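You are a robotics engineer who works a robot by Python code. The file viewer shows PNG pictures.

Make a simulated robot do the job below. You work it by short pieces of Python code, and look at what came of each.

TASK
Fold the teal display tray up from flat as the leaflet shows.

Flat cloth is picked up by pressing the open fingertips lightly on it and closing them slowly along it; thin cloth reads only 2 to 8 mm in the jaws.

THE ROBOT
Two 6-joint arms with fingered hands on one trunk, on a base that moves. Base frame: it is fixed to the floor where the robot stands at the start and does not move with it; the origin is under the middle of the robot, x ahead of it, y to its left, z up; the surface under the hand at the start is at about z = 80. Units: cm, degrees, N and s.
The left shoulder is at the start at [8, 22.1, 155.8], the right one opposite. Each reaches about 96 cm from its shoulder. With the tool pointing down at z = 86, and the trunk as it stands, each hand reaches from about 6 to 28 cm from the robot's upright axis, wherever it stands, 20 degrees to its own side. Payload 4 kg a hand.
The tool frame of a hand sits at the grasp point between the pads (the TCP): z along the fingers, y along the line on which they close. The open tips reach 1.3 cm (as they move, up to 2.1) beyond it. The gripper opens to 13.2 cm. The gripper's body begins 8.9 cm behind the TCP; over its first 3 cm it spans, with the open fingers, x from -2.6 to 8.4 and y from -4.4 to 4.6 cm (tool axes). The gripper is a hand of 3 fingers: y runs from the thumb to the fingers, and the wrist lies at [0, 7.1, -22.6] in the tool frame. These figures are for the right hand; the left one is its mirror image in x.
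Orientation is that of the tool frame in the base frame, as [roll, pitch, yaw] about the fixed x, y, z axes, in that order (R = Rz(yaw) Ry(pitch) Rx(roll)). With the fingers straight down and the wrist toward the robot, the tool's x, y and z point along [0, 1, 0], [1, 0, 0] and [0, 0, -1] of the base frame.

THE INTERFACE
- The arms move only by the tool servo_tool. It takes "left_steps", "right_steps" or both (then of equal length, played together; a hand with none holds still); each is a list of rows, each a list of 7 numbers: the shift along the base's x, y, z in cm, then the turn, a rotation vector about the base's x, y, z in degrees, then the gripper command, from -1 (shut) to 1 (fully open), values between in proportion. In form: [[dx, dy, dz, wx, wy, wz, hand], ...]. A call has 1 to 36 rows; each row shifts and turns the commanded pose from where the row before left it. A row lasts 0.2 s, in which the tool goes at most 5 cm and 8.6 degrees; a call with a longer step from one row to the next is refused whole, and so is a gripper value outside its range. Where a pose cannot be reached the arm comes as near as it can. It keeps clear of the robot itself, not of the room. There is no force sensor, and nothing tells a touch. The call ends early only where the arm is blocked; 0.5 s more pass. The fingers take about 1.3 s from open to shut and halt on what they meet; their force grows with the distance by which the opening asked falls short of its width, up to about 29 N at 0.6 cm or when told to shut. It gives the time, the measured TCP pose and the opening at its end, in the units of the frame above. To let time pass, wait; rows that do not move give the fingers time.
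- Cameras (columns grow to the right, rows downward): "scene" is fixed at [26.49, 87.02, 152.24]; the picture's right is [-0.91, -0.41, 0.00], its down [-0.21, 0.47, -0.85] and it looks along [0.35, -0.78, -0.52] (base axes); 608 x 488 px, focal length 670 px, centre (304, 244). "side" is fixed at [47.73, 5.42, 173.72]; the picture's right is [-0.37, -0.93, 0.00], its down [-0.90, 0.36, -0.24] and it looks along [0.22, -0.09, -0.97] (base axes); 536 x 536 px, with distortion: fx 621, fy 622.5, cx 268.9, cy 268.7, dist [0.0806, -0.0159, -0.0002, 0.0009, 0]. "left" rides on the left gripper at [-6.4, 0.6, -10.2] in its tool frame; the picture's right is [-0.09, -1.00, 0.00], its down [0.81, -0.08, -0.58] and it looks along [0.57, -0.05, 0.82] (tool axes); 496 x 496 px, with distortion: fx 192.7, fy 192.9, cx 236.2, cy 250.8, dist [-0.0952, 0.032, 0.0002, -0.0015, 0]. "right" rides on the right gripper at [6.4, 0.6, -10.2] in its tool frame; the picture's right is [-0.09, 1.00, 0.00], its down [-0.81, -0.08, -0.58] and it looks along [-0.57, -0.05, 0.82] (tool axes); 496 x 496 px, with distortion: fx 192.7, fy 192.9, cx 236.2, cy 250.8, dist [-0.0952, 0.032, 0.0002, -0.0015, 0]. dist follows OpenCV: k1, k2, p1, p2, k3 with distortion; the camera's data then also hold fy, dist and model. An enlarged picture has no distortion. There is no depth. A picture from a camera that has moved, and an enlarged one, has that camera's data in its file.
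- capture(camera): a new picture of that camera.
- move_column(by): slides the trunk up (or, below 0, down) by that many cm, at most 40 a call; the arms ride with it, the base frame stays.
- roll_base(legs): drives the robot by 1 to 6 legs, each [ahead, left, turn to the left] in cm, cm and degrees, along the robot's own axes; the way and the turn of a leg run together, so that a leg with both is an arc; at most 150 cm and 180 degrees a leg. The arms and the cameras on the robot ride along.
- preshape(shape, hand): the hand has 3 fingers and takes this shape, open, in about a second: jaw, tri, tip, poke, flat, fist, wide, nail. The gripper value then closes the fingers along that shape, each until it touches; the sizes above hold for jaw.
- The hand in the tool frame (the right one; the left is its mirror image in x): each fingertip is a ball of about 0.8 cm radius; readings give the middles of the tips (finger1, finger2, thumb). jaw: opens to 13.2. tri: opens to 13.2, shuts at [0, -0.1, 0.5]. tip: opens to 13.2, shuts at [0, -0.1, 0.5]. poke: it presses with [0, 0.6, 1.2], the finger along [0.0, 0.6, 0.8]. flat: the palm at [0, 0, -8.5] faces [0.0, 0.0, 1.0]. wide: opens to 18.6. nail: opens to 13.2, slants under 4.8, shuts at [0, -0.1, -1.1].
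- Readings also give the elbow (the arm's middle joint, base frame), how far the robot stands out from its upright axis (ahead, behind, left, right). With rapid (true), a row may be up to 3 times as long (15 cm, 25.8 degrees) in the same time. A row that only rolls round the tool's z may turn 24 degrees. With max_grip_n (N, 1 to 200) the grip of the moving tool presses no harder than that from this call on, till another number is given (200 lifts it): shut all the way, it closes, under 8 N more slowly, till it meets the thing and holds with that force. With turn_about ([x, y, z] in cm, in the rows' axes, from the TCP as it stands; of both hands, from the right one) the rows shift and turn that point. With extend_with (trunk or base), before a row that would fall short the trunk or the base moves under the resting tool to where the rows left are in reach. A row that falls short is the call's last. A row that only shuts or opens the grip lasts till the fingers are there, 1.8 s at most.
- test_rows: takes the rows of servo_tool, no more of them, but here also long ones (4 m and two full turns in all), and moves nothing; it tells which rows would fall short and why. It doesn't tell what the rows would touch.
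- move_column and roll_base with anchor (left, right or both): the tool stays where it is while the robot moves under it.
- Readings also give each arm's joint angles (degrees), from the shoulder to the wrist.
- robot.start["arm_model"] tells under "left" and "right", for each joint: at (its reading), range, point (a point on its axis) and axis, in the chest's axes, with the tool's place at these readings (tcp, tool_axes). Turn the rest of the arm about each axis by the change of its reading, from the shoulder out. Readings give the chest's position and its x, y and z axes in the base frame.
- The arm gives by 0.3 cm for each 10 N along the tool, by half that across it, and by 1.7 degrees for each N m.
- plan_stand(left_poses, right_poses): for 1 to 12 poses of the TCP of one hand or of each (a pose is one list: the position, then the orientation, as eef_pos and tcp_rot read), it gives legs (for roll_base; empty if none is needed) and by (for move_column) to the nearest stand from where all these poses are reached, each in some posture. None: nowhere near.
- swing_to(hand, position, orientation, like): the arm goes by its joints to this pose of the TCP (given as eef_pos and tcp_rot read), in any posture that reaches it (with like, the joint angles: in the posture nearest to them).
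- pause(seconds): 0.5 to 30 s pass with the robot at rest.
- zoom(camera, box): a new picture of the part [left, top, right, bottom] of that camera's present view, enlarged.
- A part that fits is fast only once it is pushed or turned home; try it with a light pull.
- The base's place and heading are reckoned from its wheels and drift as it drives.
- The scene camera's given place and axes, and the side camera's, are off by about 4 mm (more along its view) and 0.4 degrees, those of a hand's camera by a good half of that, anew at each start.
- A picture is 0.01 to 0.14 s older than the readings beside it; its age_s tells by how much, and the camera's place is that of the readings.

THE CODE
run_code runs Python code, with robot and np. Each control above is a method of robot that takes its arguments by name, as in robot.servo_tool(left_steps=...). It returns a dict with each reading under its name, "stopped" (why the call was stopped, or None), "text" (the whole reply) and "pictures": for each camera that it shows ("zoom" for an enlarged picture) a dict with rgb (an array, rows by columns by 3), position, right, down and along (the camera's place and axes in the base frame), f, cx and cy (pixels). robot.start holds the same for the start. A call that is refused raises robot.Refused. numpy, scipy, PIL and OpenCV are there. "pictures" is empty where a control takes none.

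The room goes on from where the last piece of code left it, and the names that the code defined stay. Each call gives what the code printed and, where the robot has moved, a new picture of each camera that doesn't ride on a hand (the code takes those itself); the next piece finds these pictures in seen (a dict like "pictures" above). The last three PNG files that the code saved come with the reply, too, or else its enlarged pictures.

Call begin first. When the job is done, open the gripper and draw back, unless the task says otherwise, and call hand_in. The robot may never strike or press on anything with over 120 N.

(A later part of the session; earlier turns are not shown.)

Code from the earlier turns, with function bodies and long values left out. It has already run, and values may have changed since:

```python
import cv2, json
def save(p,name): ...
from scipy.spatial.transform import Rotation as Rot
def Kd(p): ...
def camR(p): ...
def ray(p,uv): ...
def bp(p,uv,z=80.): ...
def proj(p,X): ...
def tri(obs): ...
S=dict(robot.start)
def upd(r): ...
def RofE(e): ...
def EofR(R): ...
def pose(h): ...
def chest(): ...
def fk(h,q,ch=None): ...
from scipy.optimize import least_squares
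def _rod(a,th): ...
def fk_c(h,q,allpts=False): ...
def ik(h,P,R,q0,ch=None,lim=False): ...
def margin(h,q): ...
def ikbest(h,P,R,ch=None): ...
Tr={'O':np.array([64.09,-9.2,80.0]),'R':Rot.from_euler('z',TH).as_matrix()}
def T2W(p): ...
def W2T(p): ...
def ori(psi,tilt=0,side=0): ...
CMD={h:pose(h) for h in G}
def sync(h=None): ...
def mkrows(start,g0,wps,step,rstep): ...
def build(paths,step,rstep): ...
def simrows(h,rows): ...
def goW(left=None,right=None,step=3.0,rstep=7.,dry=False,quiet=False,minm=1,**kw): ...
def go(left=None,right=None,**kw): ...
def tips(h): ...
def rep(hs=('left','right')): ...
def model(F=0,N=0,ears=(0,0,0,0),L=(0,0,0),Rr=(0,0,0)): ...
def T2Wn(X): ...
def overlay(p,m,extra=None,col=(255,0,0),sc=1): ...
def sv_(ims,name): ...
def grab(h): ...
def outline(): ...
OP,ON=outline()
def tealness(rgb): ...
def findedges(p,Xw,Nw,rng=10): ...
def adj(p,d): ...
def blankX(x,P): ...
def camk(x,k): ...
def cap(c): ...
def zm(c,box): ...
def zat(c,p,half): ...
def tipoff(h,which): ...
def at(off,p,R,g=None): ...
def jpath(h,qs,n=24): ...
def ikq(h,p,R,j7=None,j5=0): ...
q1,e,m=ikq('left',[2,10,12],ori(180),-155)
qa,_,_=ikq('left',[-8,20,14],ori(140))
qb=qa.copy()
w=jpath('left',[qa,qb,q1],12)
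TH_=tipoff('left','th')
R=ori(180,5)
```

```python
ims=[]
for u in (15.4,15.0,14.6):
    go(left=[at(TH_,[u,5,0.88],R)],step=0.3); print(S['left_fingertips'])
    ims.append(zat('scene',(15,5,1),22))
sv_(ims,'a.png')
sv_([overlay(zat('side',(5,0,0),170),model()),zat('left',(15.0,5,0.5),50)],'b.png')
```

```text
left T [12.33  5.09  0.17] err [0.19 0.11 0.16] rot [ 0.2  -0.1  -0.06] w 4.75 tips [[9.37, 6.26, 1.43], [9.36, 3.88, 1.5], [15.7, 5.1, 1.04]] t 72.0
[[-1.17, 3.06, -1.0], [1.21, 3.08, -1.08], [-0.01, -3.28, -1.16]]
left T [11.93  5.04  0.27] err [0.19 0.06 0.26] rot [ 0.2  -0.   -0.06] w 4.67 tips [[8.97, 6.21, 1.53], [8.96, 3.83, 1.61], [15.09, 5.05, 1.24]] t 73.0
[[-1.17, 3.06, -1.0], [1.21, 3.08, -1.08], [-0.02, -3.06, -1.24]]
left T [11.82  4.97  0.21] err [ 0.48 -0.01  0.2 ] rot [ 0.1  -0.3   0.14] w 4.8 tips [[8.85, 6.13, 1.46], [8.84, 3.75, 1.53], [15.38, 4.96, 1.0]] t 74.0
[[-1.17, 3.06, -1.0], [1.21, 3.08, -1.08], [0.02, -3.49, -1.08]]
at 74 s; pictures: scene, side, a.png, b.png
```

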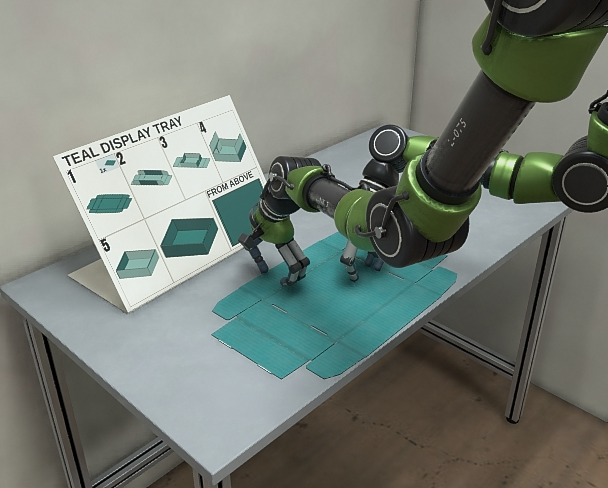

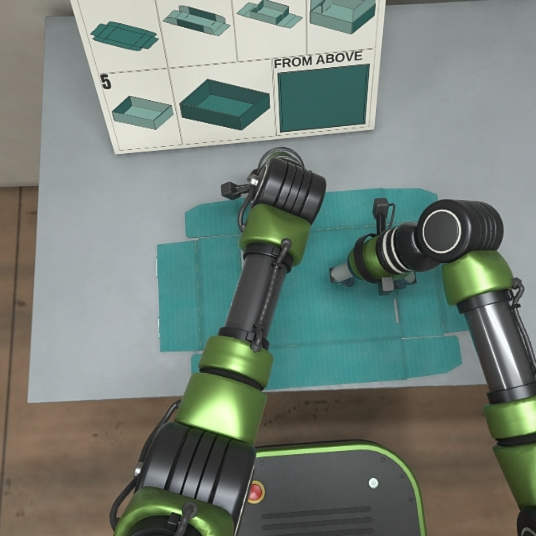

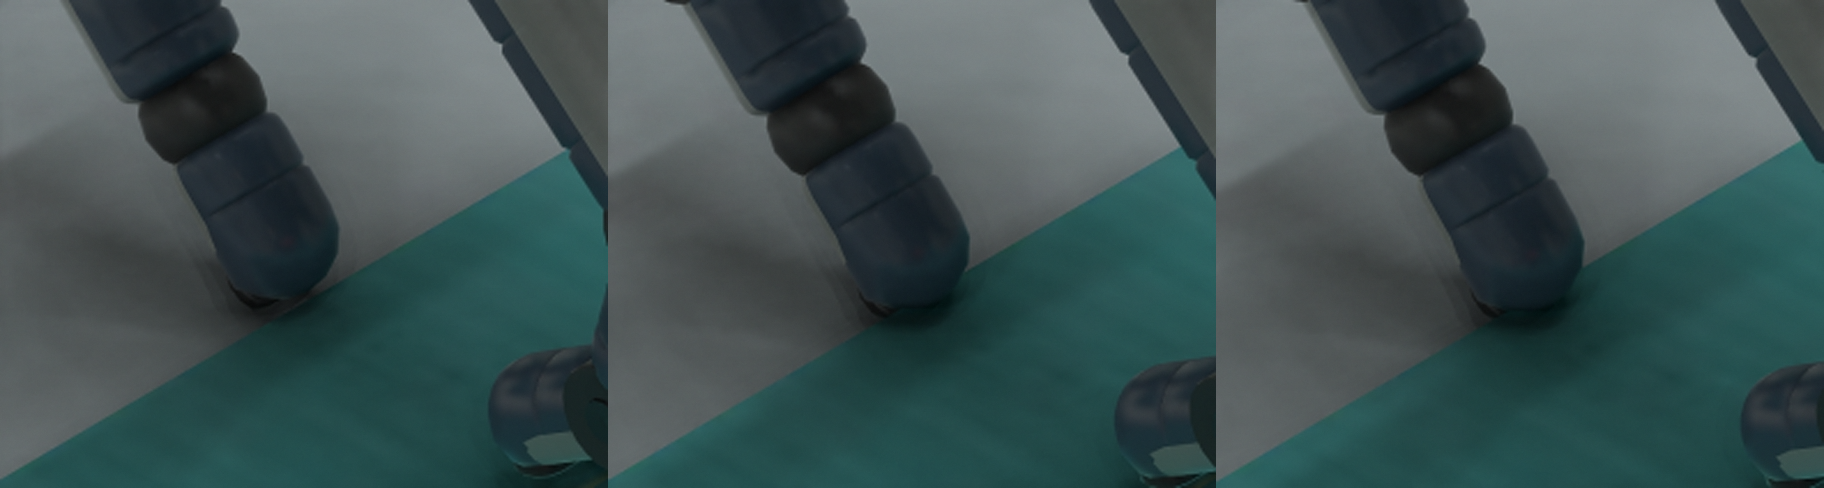

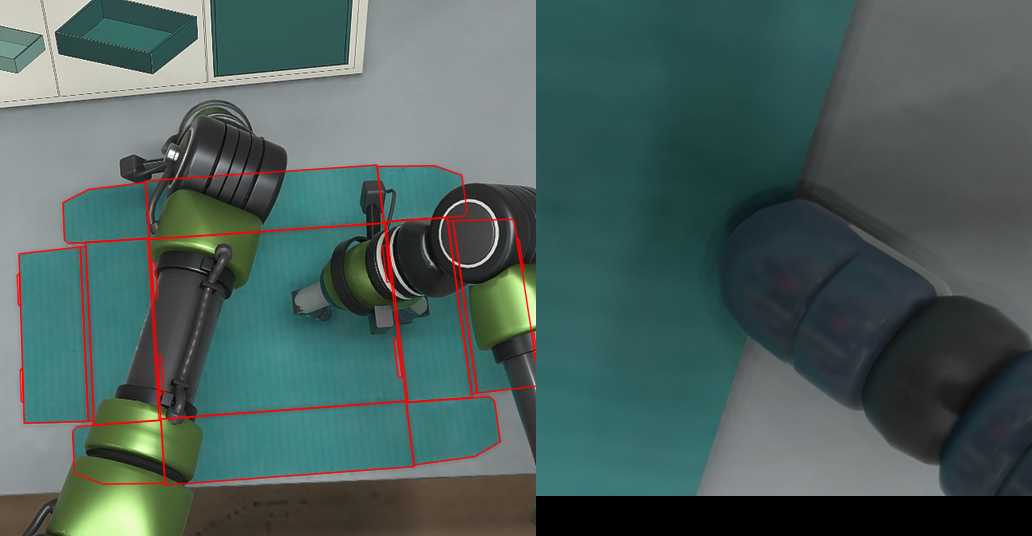

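```python
ims=[]
for u,z in ((14.6,1.3),(14.55,1.8),(14.4,2.4)):
    go(left=[at(TH_,[u,5,z],R)],step=0.3); print(S['left_fingertips'])
    ims.append(zat('scene',(14,8,1),45))
sv_(ims,'a.png')
```

```text
left T [11.6   5.04  0.38] err [ 0.25  0.06 -0.05] rot [0.3  0.1  0.04] w 4.71 tips [[8.64, 6.2, 1.65], [8.63, 3.82, 1.72], [14.99, 5.04, 1.34]] t 75.0
[[-1.17, 3.06, -1.0], [1.21, 3.08, -1.08], [0.0, -3.29, -1.26]]
left T [11.41  4.87  0.85] err [ 0.12 -0.11 -0.08] rot [ 0.2   0.4  -0.06] w 4.58 tips [[8.46, 6.04, 2.13], [8.44, 3.66, 2.21], [14.63, 4.82, 1.79]] t 75.9
[[-1.17, 3.06, -1.0], [1.21, 3.08, -1.08], [0.05, -3.12, -1.24]]
left T [11.24  4.99  1.55] err [0.09 0.01 0.02] rot [ 0.2   0.4  -0.06] w 4.64 tips [[8.28, 6.16, 2.83], [8.27, 3.78, 2.91], [14.46, 4.93, 2.49]] t 76.9
[[-1.17, 3.06, -1.0], [1.21, 3.08, -1.08], [0.05, -3.12, -1.24]]
at 77 s; pictures: scene, side, a.png
```

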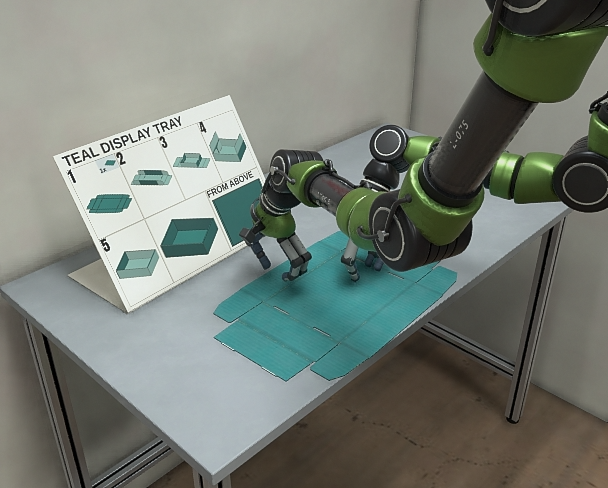

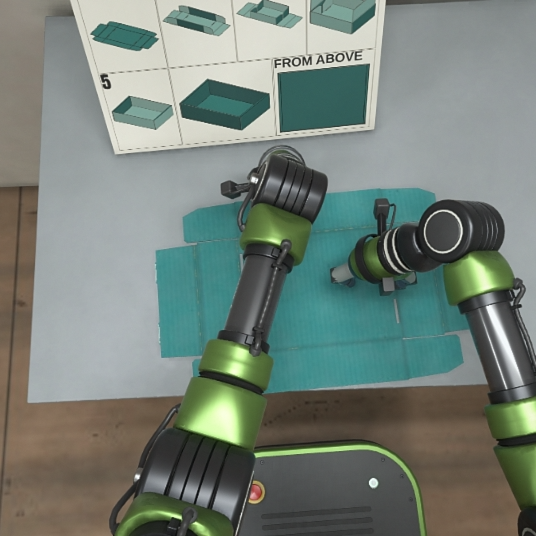

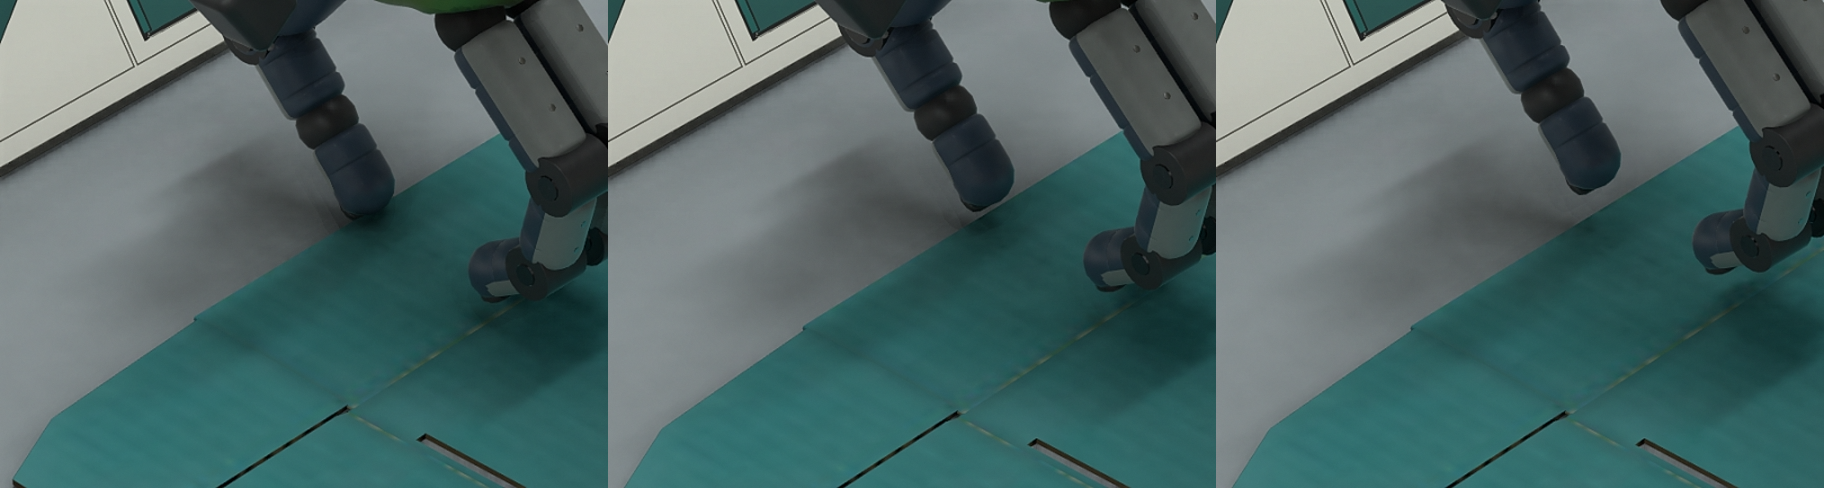

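```python
go(left=[at(TH_,[14,10,8],R)],right=[([0,-7.5,4],None)])
go(left=[([4,20,10],ori(190))],right=[([-3,-7,5],None,1)],dry=True)
def fitflat(cams=None,keep=lambda P:np.ones(len(P),bool),apply=True):
    cams=cams or [zm('side',[130,110,510,490]),zm('scene',[185,190,485,430])]
    x=np.zeros(5); k=keep(OP); P=OP[k]-[0,0,0.05];Nn=ON[k]
    for rng in(22,8,4):
        E=[findedges(p,blankX(x,P),Nn@Tr['R'].T,rng) for p in cams]
        def res(y):
            xx=np.array([y[0],y[1],0,y[2],0]); r=[]
            for p,e in zip(cams,E):
                if e: uv=proj(p,blankX(xx,P[[a[0] for a in e]])); r.append(((uv-np.array([a[1] for a in e]))*np.array([a[2] for a in e])).sum(1))
            return np.concatenate(r)
        o=least_squares(res,x[[0,1,3]],loss='soft_l1'); x[[0,1,3]]=o.x
    print('fit n',[len(e) for e in E],'rms',round(np.std(o.fun),2),'shift',x[:3]@Tr['R'],'rot',round(x[3],2))
    if apply: Tr['O']=Tr['O']+x[:3]; Tr['R']=Rot.from_euler('z',x[3],degrees=True).as_matrix()@Tr['R']
    return cams
c=fitflat(); sv_([overlay(p,model()) for p in c],'a.png')
```

```text
left T [11.    9.92  7.07] err [ 0.25 -0.06 -0.06] rot [ 0.1   0.4  -0.06] w 4.61 tips [[8.05, 11.1, 8.35], [8.03, 8.72, 8.43], [14.22, 9.87, 8.01]] t 78.1
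right T [ 0.19 -7.52  3.86] err [ 0.19 -0.02 -0.14] rot [-0.    0.3   0.04] w 4.09 tips [[1.34, -10.3, 3.38], [-0.99, -10.29, 3.38], [0.13, -4.76, 3.47]] t 78.1
left rows 5 margin 8.0 [  -5.17    1.74    0.    103.09  -10.57  -66.24 -163.98]
right rows 5 margin 27.3 [-11.4    2.01   0.    94.44  39.1  -87.72 102.93]
fit n [110, 128] rms 0.27 shift [-0.3   0.09  0.  ] rot 1.39
at 78 s; pictures: scene, side, a.png
```

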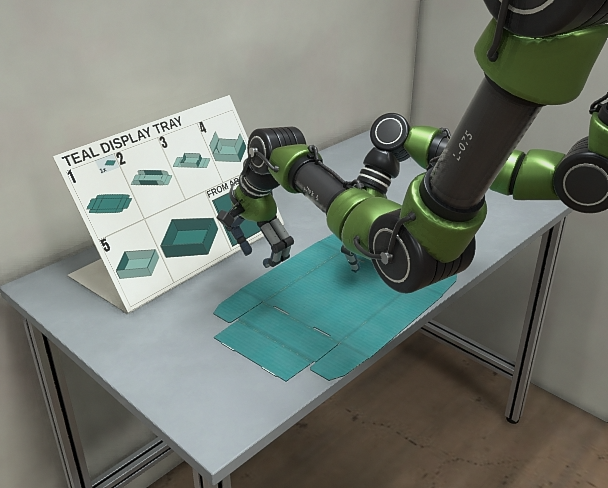

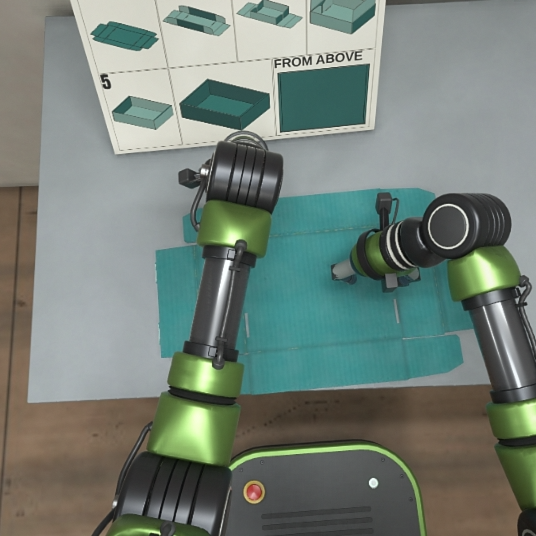

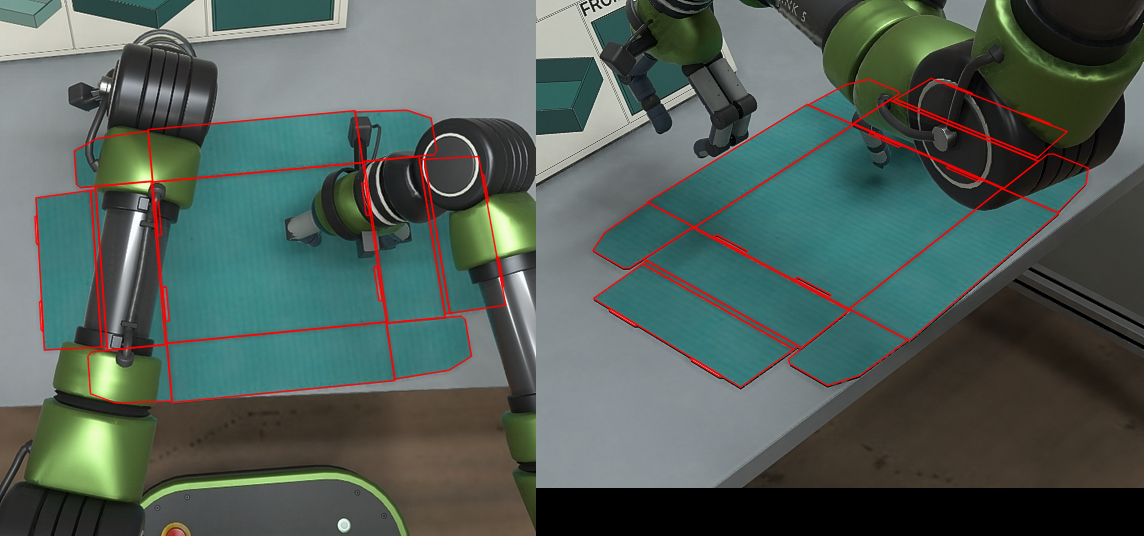

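```python
def toolplane(h,p,uv,x0=0):
    P,R=pose(h); o=R.T@(p['position']-P); v=ray(p,uv)@R
    return o+v*((x0-o[0])/v[:,0])[:,None]
def gridtool(h,p,x0=0,sc=1):
    P,R=pose(h); im=cv2.resize(p['rgb'],None,fx=sc,fy=sc)
    for y in range(-9,10):
        for z in range(-10,3):
            uv=(proj(p,P+R@np.array([x0,y,z]))[0]+.5)*sc-.5
            cv2.circle(im,tuple(int(a) for a in uv),3 if (y%5==0 and z%5==0) else 1,(255,255,0) if y or z else (255,0,0),-1)
    return im
def rect(h,p,x0=0,ppc=40):
    P,R=pose(h); ys=np.arange(-10,10,1/ppc); zs=np.arange(-11,3,1/ppc); Y,Zz=np.meshgrid(ys,zs)
    uv=proj(p,P+np.c_[np.full(Y.size,x0),Y.ravel(),Zz.ravel()]@R.T).reshape(*Y.shape,2).astype(np.float32)
    im=cv2.remap(p['rgb'],uv[...,0],uv[...,1],cv2.INTER_CUBIC)
    for y in range(-10,10):
        for z in range(-11,3): cv2.circle(im,((y+10)*ppc,(z+11)*ppc),3 if (y%5==0 and z%5==0) else 1,(255,255,0),-1)
    return im
sv_([rect('left',cap('left')),rect('right',cap('right'))],'a.png')
tl=tips('left')[2]
sv_([zat('scene',tl,20),zat('left',tl,42)],'b.png')
```

```text
at 78 s; pictures: a.png, b.png
```

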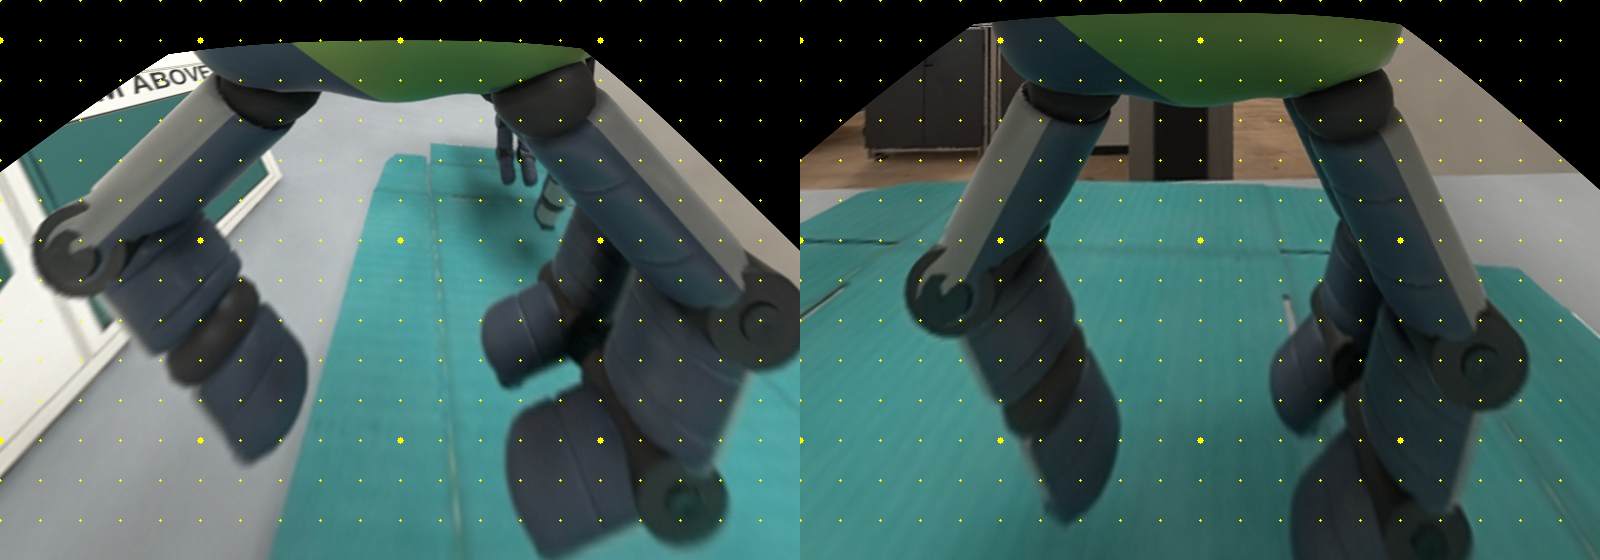

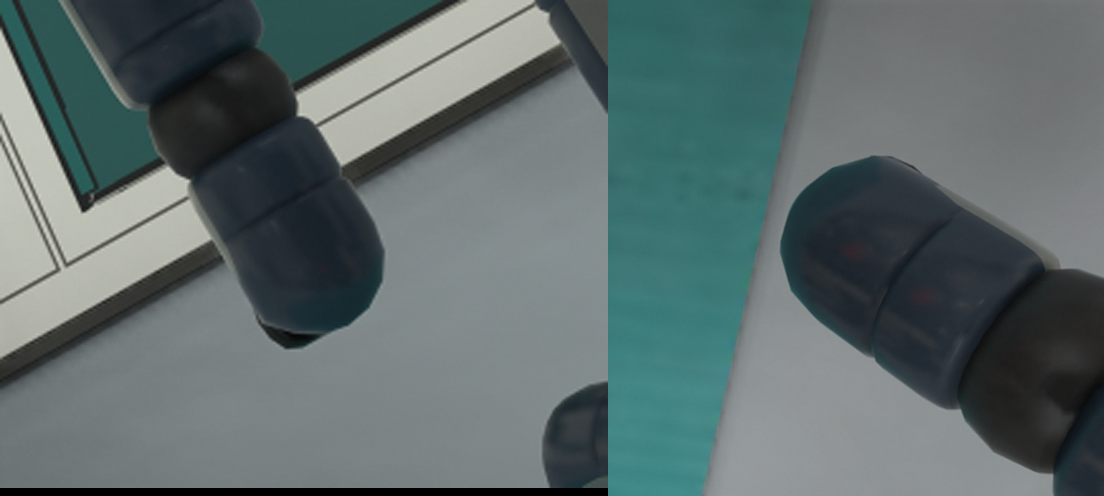

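```python
go(left=[([11,12,9],None)],right=[([-3,-4,4],ori(-90),1)]); go(right=[([-3,-3.2,2.5],None,1)]*3)
for z in (1.7,1.3,1.0): go(right=[([-3,-3.2,z],None)],step=0.5)
R=ori(180,25)
go(left=[at(TH_,[15.9,7,6],R),at(TH_,[15.9,5,1.8],R)],step=2)
for z in (1.2,1.0,0.85,0.7):
    go(left=[at(TH_,[15.9,5,z],R)],step=0.5); print(S['left_fingertips'])
sv_([zat('scene',(15,5,1),22),zat('left',(15.5,5,0.5),50)],'a.png')
```

```text
left T [11.18 11.92  8.94] err [ 0.18 -0.08 -0.06] rot [ 0.11  0.4  -0.06] w 4.61 tips [[8.26, 13.16, 10.22], [8.18, 10.78, 10.3], [14.4, 11.79, 9.88]] t 79.0
right T [-2.73 -3.96  3.77] err [ 0.27  0.04 -0.23] rot [ 0.    0.3  -0.26] w 12.65 tips [[-1.58, -11.02, 3.19], [-3.94, -10.91, 3.2], [-2.69, 3.2, 3.22]] t 79.0
right T [-2.86 -3.09  2.28] err [ 0.14  0.11 -0.22] rot [ 0.    0.3  -0.26] w 13.13 tips [[-1.7, -10.47, 1.75], [-4.15, -10.49, 1.73], [-2.87, 4.42, 1.9]] t 79.7
right T [-2.75 -3.13  1.64] err [ 0.25  0.07 -0.06] rot [ 0.1   0.3  -0.36] w 13.13 tips [[-1.59, -10.52, 1.1], [-4.04, -10.54, 1.08], [-2.74, 4.38, 1.27]] t 80.5
right T [-2.81 -3.19  1.41] err [0.19 0.01 0.11] rot [ 0.    0.3  -0.26] w 13.14 tips [[-1.73, -10.69, 0.85], [-4.07, -10.64, 0.94], [-2.82, 4.32, 1.03]] t 81.0
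right T [-2.75 -3.06  1.31] err [0.25 0.14 0.31] rot [-0.1   0.3  -0.36] w 13.16 tips [[-1.68, -10.57, 0.76], [-4.01, -10.52, 0.86], [-2.67, 4.51, 0.86]] t 81.8
left T [12.6   4.77  1.91] err [ 0.06 -0.21 -0.19] rot [ 0.3   0.3  -0.26] w 4.61 tips [[10.27, 5.94, 4.12], [10.27, 3.56, 4.19], [15.95, 4.71, 1.69]] t 83.6
left T [12.68  5.    1.37] err [ 0.14  0.02 -0.13] rot [ 0.3   0.3  -0.26] w 4.61 tips [[10.35, 6.17, 3.58], [10.35, 3.79, 3.65], [16.03, 4.94, 1.15]] t 84.4
[[-1.17, 3.06, -1.0], [1.21, 3.08, -1.08], [0.05, -3.12, -1.24]]
left T [12.62  4.98  1.29] err [ 0.08 -0.   -0.01] rot [ 0.3   0.1  -0.16] w 4.61 tips [[10.28, 6.14, 3.5], [10.29, 3.76, 3.56], [15.98, 4.92, 1.09]] t 85.1
[[-1.17, 3.06, -1.0], [1.21, 3.08, -1.08], [0.05, -3.12, -1.24]]
left T [12.72  4.97  1.2 ] err [ 0.18 -0.01  0.05] rot [ 0.3  -0.   -0.06] w 4.62 tips [[10.37, 6.13, 3.4], [10.39, 3.75, 3.47], [16.03, 4.9, 0.96]] t 85.9
[[-1.17, 3.06, -1.0], [1.21, 3.08, -1.08], [0.06, -3.1, -1.19]]
left T [12.78  4.93  1.15] err [ 0.24 -0.05  0.15] rot [ 0.2  -0.1   0.04] w 4.58 tips [[10.43, 6.09, 3.35], [10.45, 3.71, 3.42], [16.18, 4.92, 1.07]] t 86.7
[[-1.17, 3.06, -1.0], [1.21, 3.08, -1.08], [0.01, -3.11, -1.36]]
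at 87 s; pictures: scene, side, a.png
```

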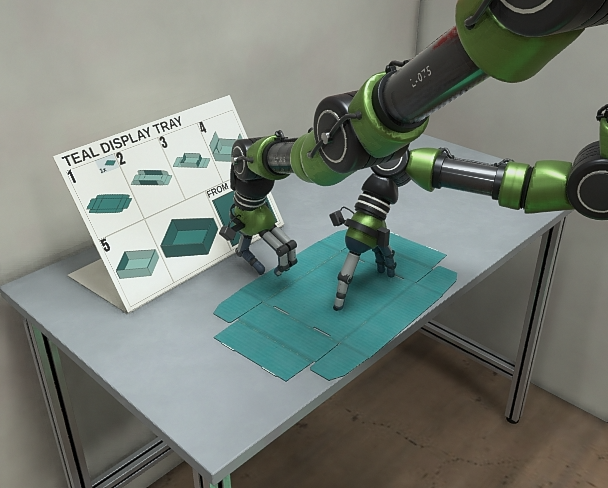

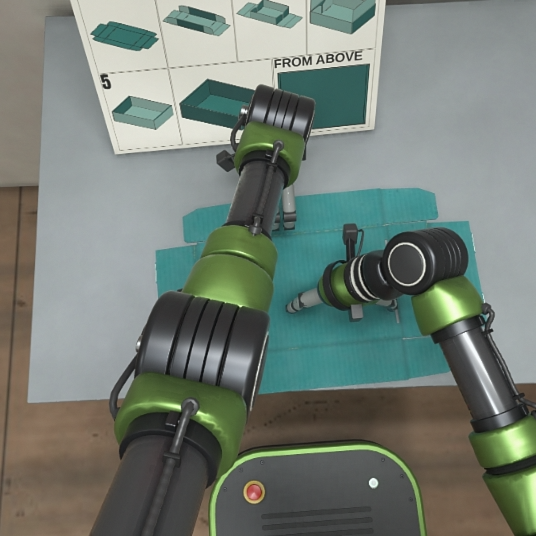

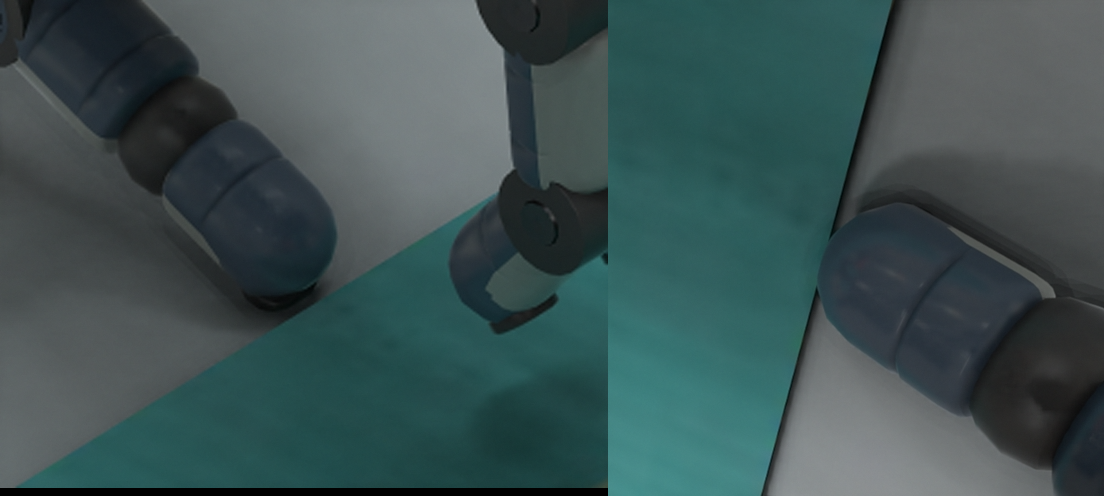

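```python
ims=[]
for u,z in ((15.4,0.75),(15.1,0.75),(14.8,0.75)):
    go(left=[at(TH_,[u,5,z],R)],step=0.3); print(S['left_fingertips'])
    ims.append(zat('scene',(15,5,1),22))
sv_(ims,'a.png'); ims=[]
for u,z in ((14.8,1.1),(14.8,1.4),(14.8,1.8)):
    go(left=[at(TH_,[u,5,z],R)],step=0.3); print(S['left_fingertips'])
    ims.append(zat('scene',(15,5,1),22))
sv_(ims,'b.png')
```

```text
left T [12.56  4.94  1.32] err [ 0.52 -0.04  0.27] rot [ 0.2  -0.4  -0.06] w 4.76 tips [[10.2, 6.1, 3.5], [10.21, 3.72, 3.58], [16.09, 4.93, 0.93]] t 87.5
[[-1.17, 3.06, -1.0], [1.21, 3.08, -1.08], [0.01, -3.37, -1.12]]
left T [12.29  4.97  1.26] err [ 0.55 -0.01  0.21] rot [ 0.2  -0.5  -0.06] w 4.76 tips [[9.93, 6.13, 3.44], [9.94, 3.75, 3.51], [15.83, 4.95, 0.88]] t 88.2
[[-1.17, 3.06, -1.0], [1.21, 3.08, -1.08], [0.01, -3.37, -1.12]]
left T [11.99  4.96  1.29] err [ 0.55 -0.02  0.24] rot [ 0.3  -0.6  -0.16] w 4.8 tips [[9.62, 6.13, 3.47], [9.63, 3.75, 3.54], [15.54, 4.95, 0.92]] t 89.0
[[-1.17, 3.06, -1.0], [1.21, 3.08, -1.08], [0.0, -3.38, -1.13]]
left T [11.88  5.06  1.33] err [ 0.44  0.08 -0.07] rot [ 0.1  -0.2   0.04] w 4.82 tips [[9.52, 6.22, 3.52], [9.54, 3.84, 3.6], [15.43, 5.06, 0.93]] t 90.0
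[[-1.17, 3.06, -1.0], [1.21, 3.08, -1.08], [0.0, -3.38, -1.13]]
left T [11.96  5.1   1.8 ] err [0.51 0.12 0.1 ] rot [ 0.2  -0.2   0.14] w 4.78 tips [[9.59, 6.25, 3.99], [9.62, 3.87, 4.06], [15.56, 5.06, 1.49]] t 90.8
[[-1.17, 3.06, -1.0], [1.21, 3.08, -1.08], [0.05, -3.4, -1.23]]
left T [12.05  5.13  2.13] err [0.61 0.15 0.03] rot [ 0.2  -0.2   0.14] w 4.64 tips [[9.69, 6.29, 4.32], [9.71, 3.91, 4.39], [15.43, 5.09, 1.89]] t 91.6
[[-1.17, 3.06, -1.0], [1.21, 3.08, -1.08], [0.05, -3.17, -1.2]]
at 92 s; pictures: scene, side, a.png, b.png
```

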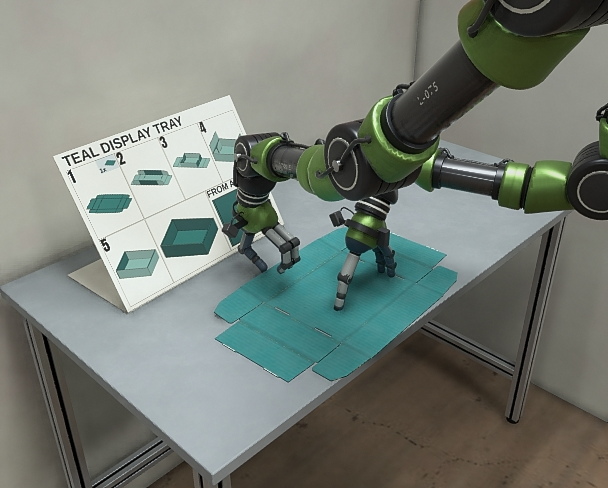

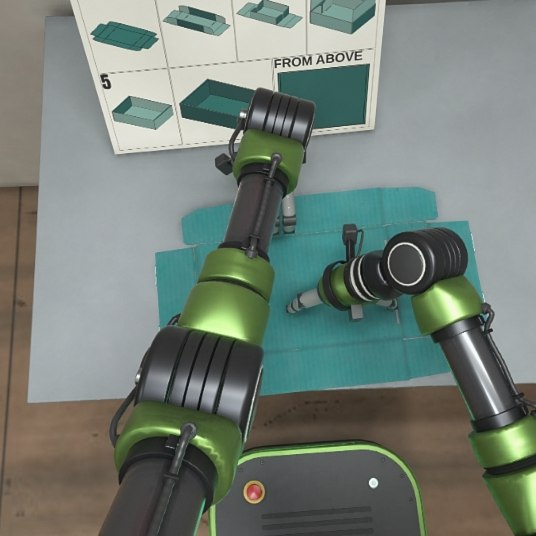

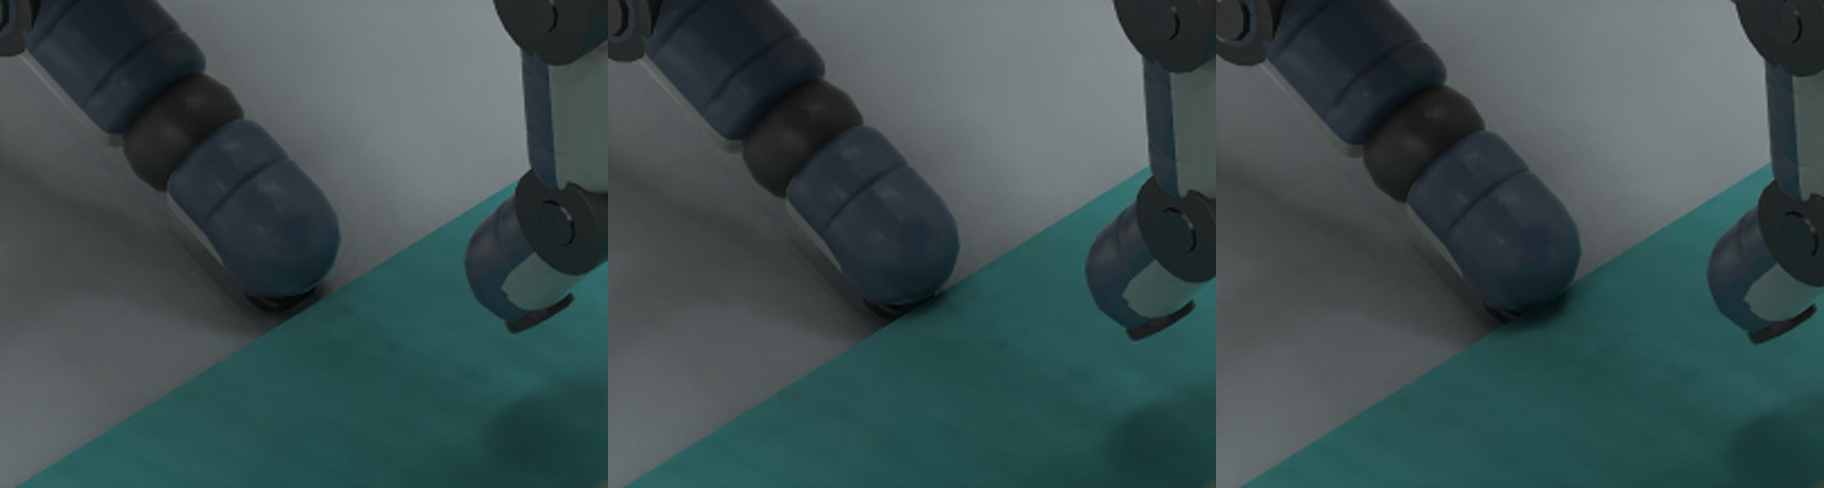

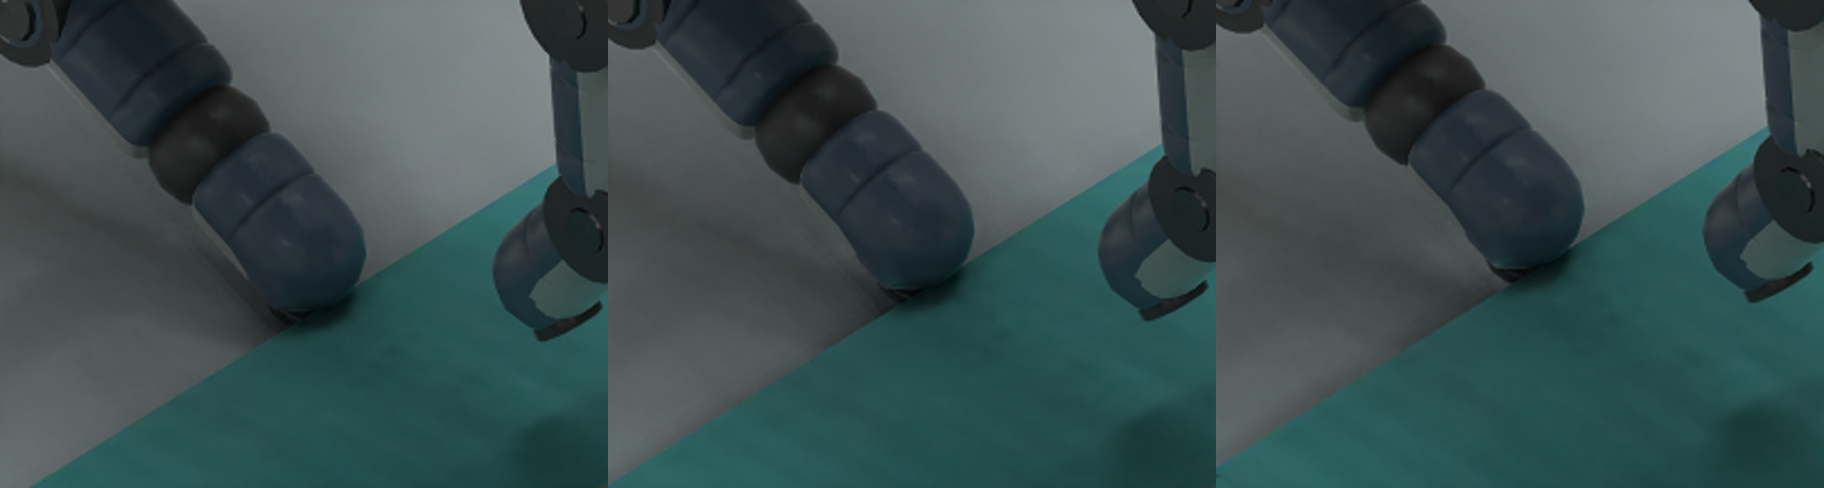

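```python
def arc(th,r=5.75,c=(8.8,0.1),off=(0.4,0.85)):
    t=np.radians(th); return c[0]+r*np.cos(t)+off[0], c[1]+r*np.sin(t)+off[1]
ims=[]
for ths in ((15,20,25,30),(35,40,45),(50,55,60)):
    go(left=[at(TH_,[arc(t)[0],5,arc(t)[1]],R) for t in ths],step=0.6)
    ims.append(zat('scene',(10,8,2),80))
sv_(ims,'a.png')
sv_([overlay(cap('right'),model(F=60),sc=1.5),overlay(cap('left'),model(F=60),sc=1.5)],'b.png')
```

```text
left T [10.84  5.08  4.12] err [ 0.02  0.1  -0.01] rot [ 0.3   0.2  -0.26] w 4.66 tips [[8.5, 6.24, 6.33], [8.5, 3.86, 6.4], [14.22, 5.01, 3.85]] t 93.1
left T [10.08  4.99  5.28] err [ 0.17  0.01 -0.04] rot [ 0.3   0.2  -0.26] w 4.65 tips [[7.74, 6.16, 7.49], [7.75, 3.78, 7.56], [13.46, 4.93, 5.01]] t 94.3
left T [8.96 4.97 6.34] err [ 0.25 -0.01  0.11] rot [ 0.3   0.2  -0.26] w 4.65 tips [[6.62, 6.14, 8.55], [6.63, 3.76, 8.62], [12.34, 4.91, 6.07]] t 95.5
at 95 s; pictures: scene, side, a.png, b.png
```

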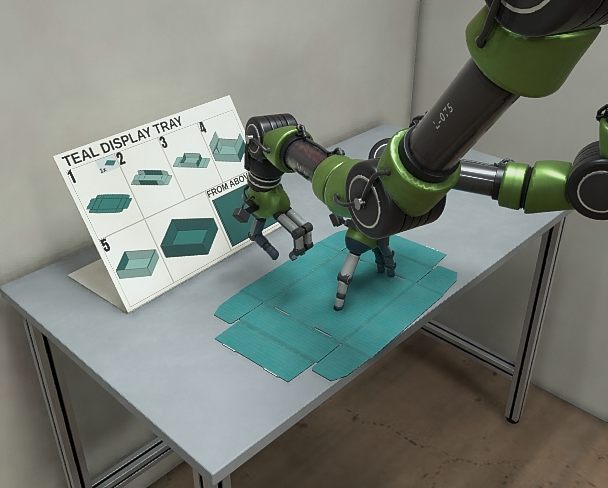

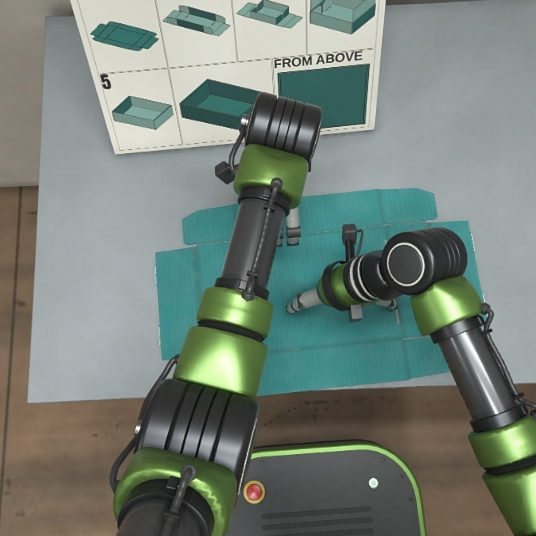

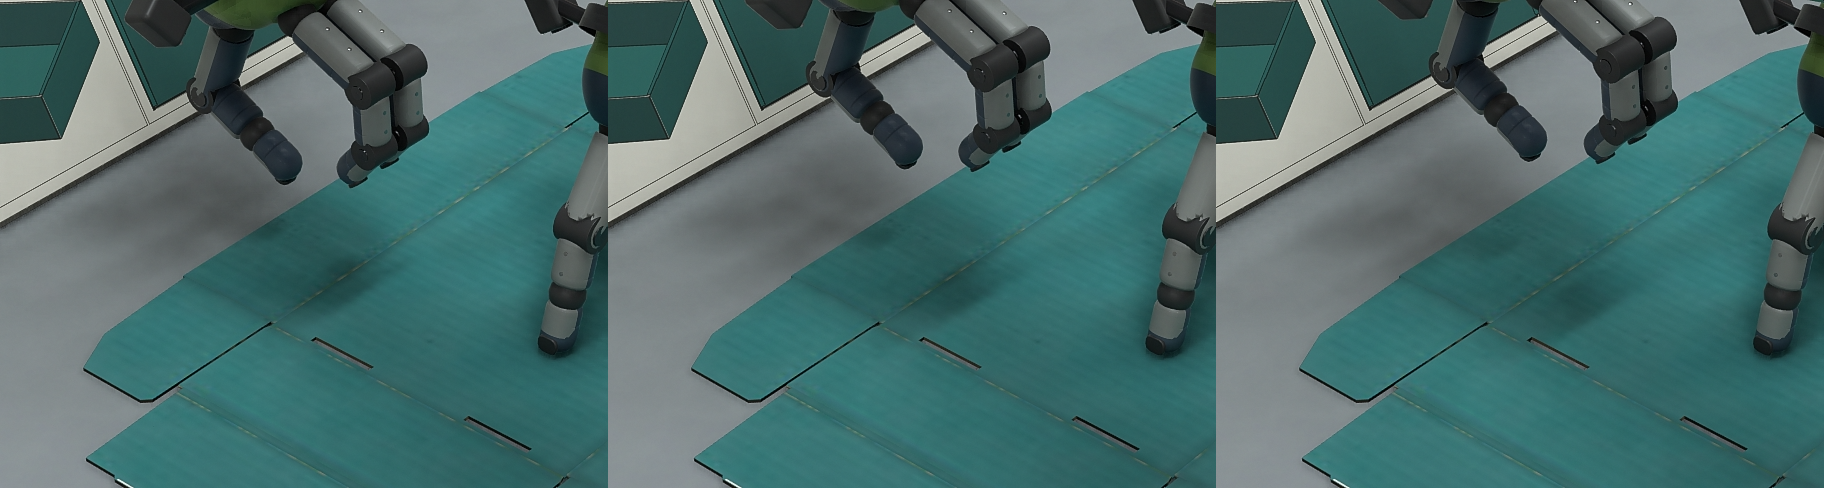

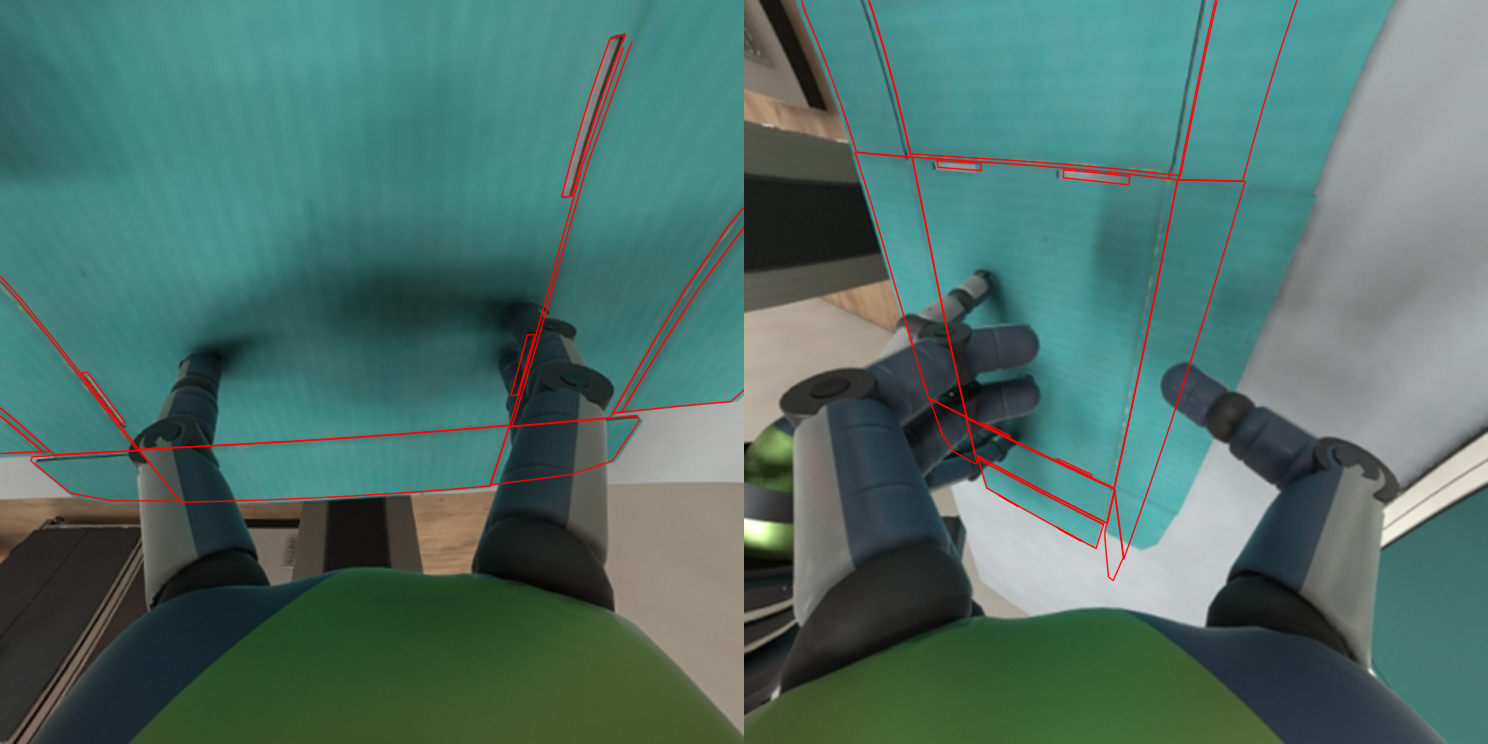

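```python
fitflat(); rep(['right'])
go(right=[(W2T(CMD['right'][0])+[0,0,-0.25],None)],step=0.5)
go(left=[at(TH_,[16.2,3,4],R),at(TH_,[16.2,3,1.5],R)],step=2)
go(left=[at(TH_,[16.1,3,0.8],R),at(TH_,[15.2,3,0.8],R),at(TH_,[14.6,3,0.8],R)],step=0.3)
ims=[]
for t in (3,7,11,15,19,23):
    u,z=arc(t,r=5.35,c=(8.9,0.1))
    go(left=[at(TH_,[u,3,z],R)],step=0.3); print(S['left_fingertips'][2])
    ims.append(zat('scene',(15,3,2),25))
sv_(ims[:3],'a.png');sv_(ims[3:],'b.png')
```

```text
fit n [129, 143] rms 0.16 shift [-0.17  0.02  0.  ] rot 0.54
right T [-2.63 -3.05  1.32] err [0.23 0.14 0.32] rot [-0.1   0.3   0.04] w 13.11 tips [[-1.47, -10.48, 0.89], [-3.88, -10.39, 0.9], [-2.63, 4.48, 0.95]] t 95.5
right T [-2.61 -3.08  1.32] err [0.25 0.11 0.57] rot [-0.1   0.2   0.04] w 13.19 tips [[-1.45, -10.51, 0.9], [-3.86, -10.42, 0.89], [-2.61, 4.45, 0.95]] t 96.1
left T [13.01  3.01  1.69] err [ 0.17  0.03 -0.11] rot [ 0.2  0.3 -0.1] w 4.68 tips [[10.67, 4.17, 3.9], [10.68, 1.79, 3.97], [16.39, 2.95, 1.42]] t 97.8
left rows 8 margin -999 [ -18.23   50.56    0.     11.15   -6.86  -47.68 -155.84]
Traceback (most recent call last):
  File "code26", line 5, in <module>
    go(left=[at(TH_,[16.1,3,0.8],R),at(TH_,[15.2,3,0.8],R),at(TH_,[14.6,3,0.8],R)],step=0.3)
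    ~~^^^^^^^^^^^^^^^^^^^^^^^^^^^^^^^^^^^^^^^^^^^^^^^^^^^^^^^^^^^^^^^^^^^^^^^^^^^^^^^^^^^^^^
  File "code8", line 58, in go
    return goW(cv(left),cv(right),**kw)
  File "code8", line 43, in goW
    if mm<minm and not dry: raise Exception('reach')
                            ^^^^^^^^^^^^^^^^^^^^^^^^
Exception: reach
at 98 s; pictures: scene, side, 152_zoom.png, 153_zoom.png
```

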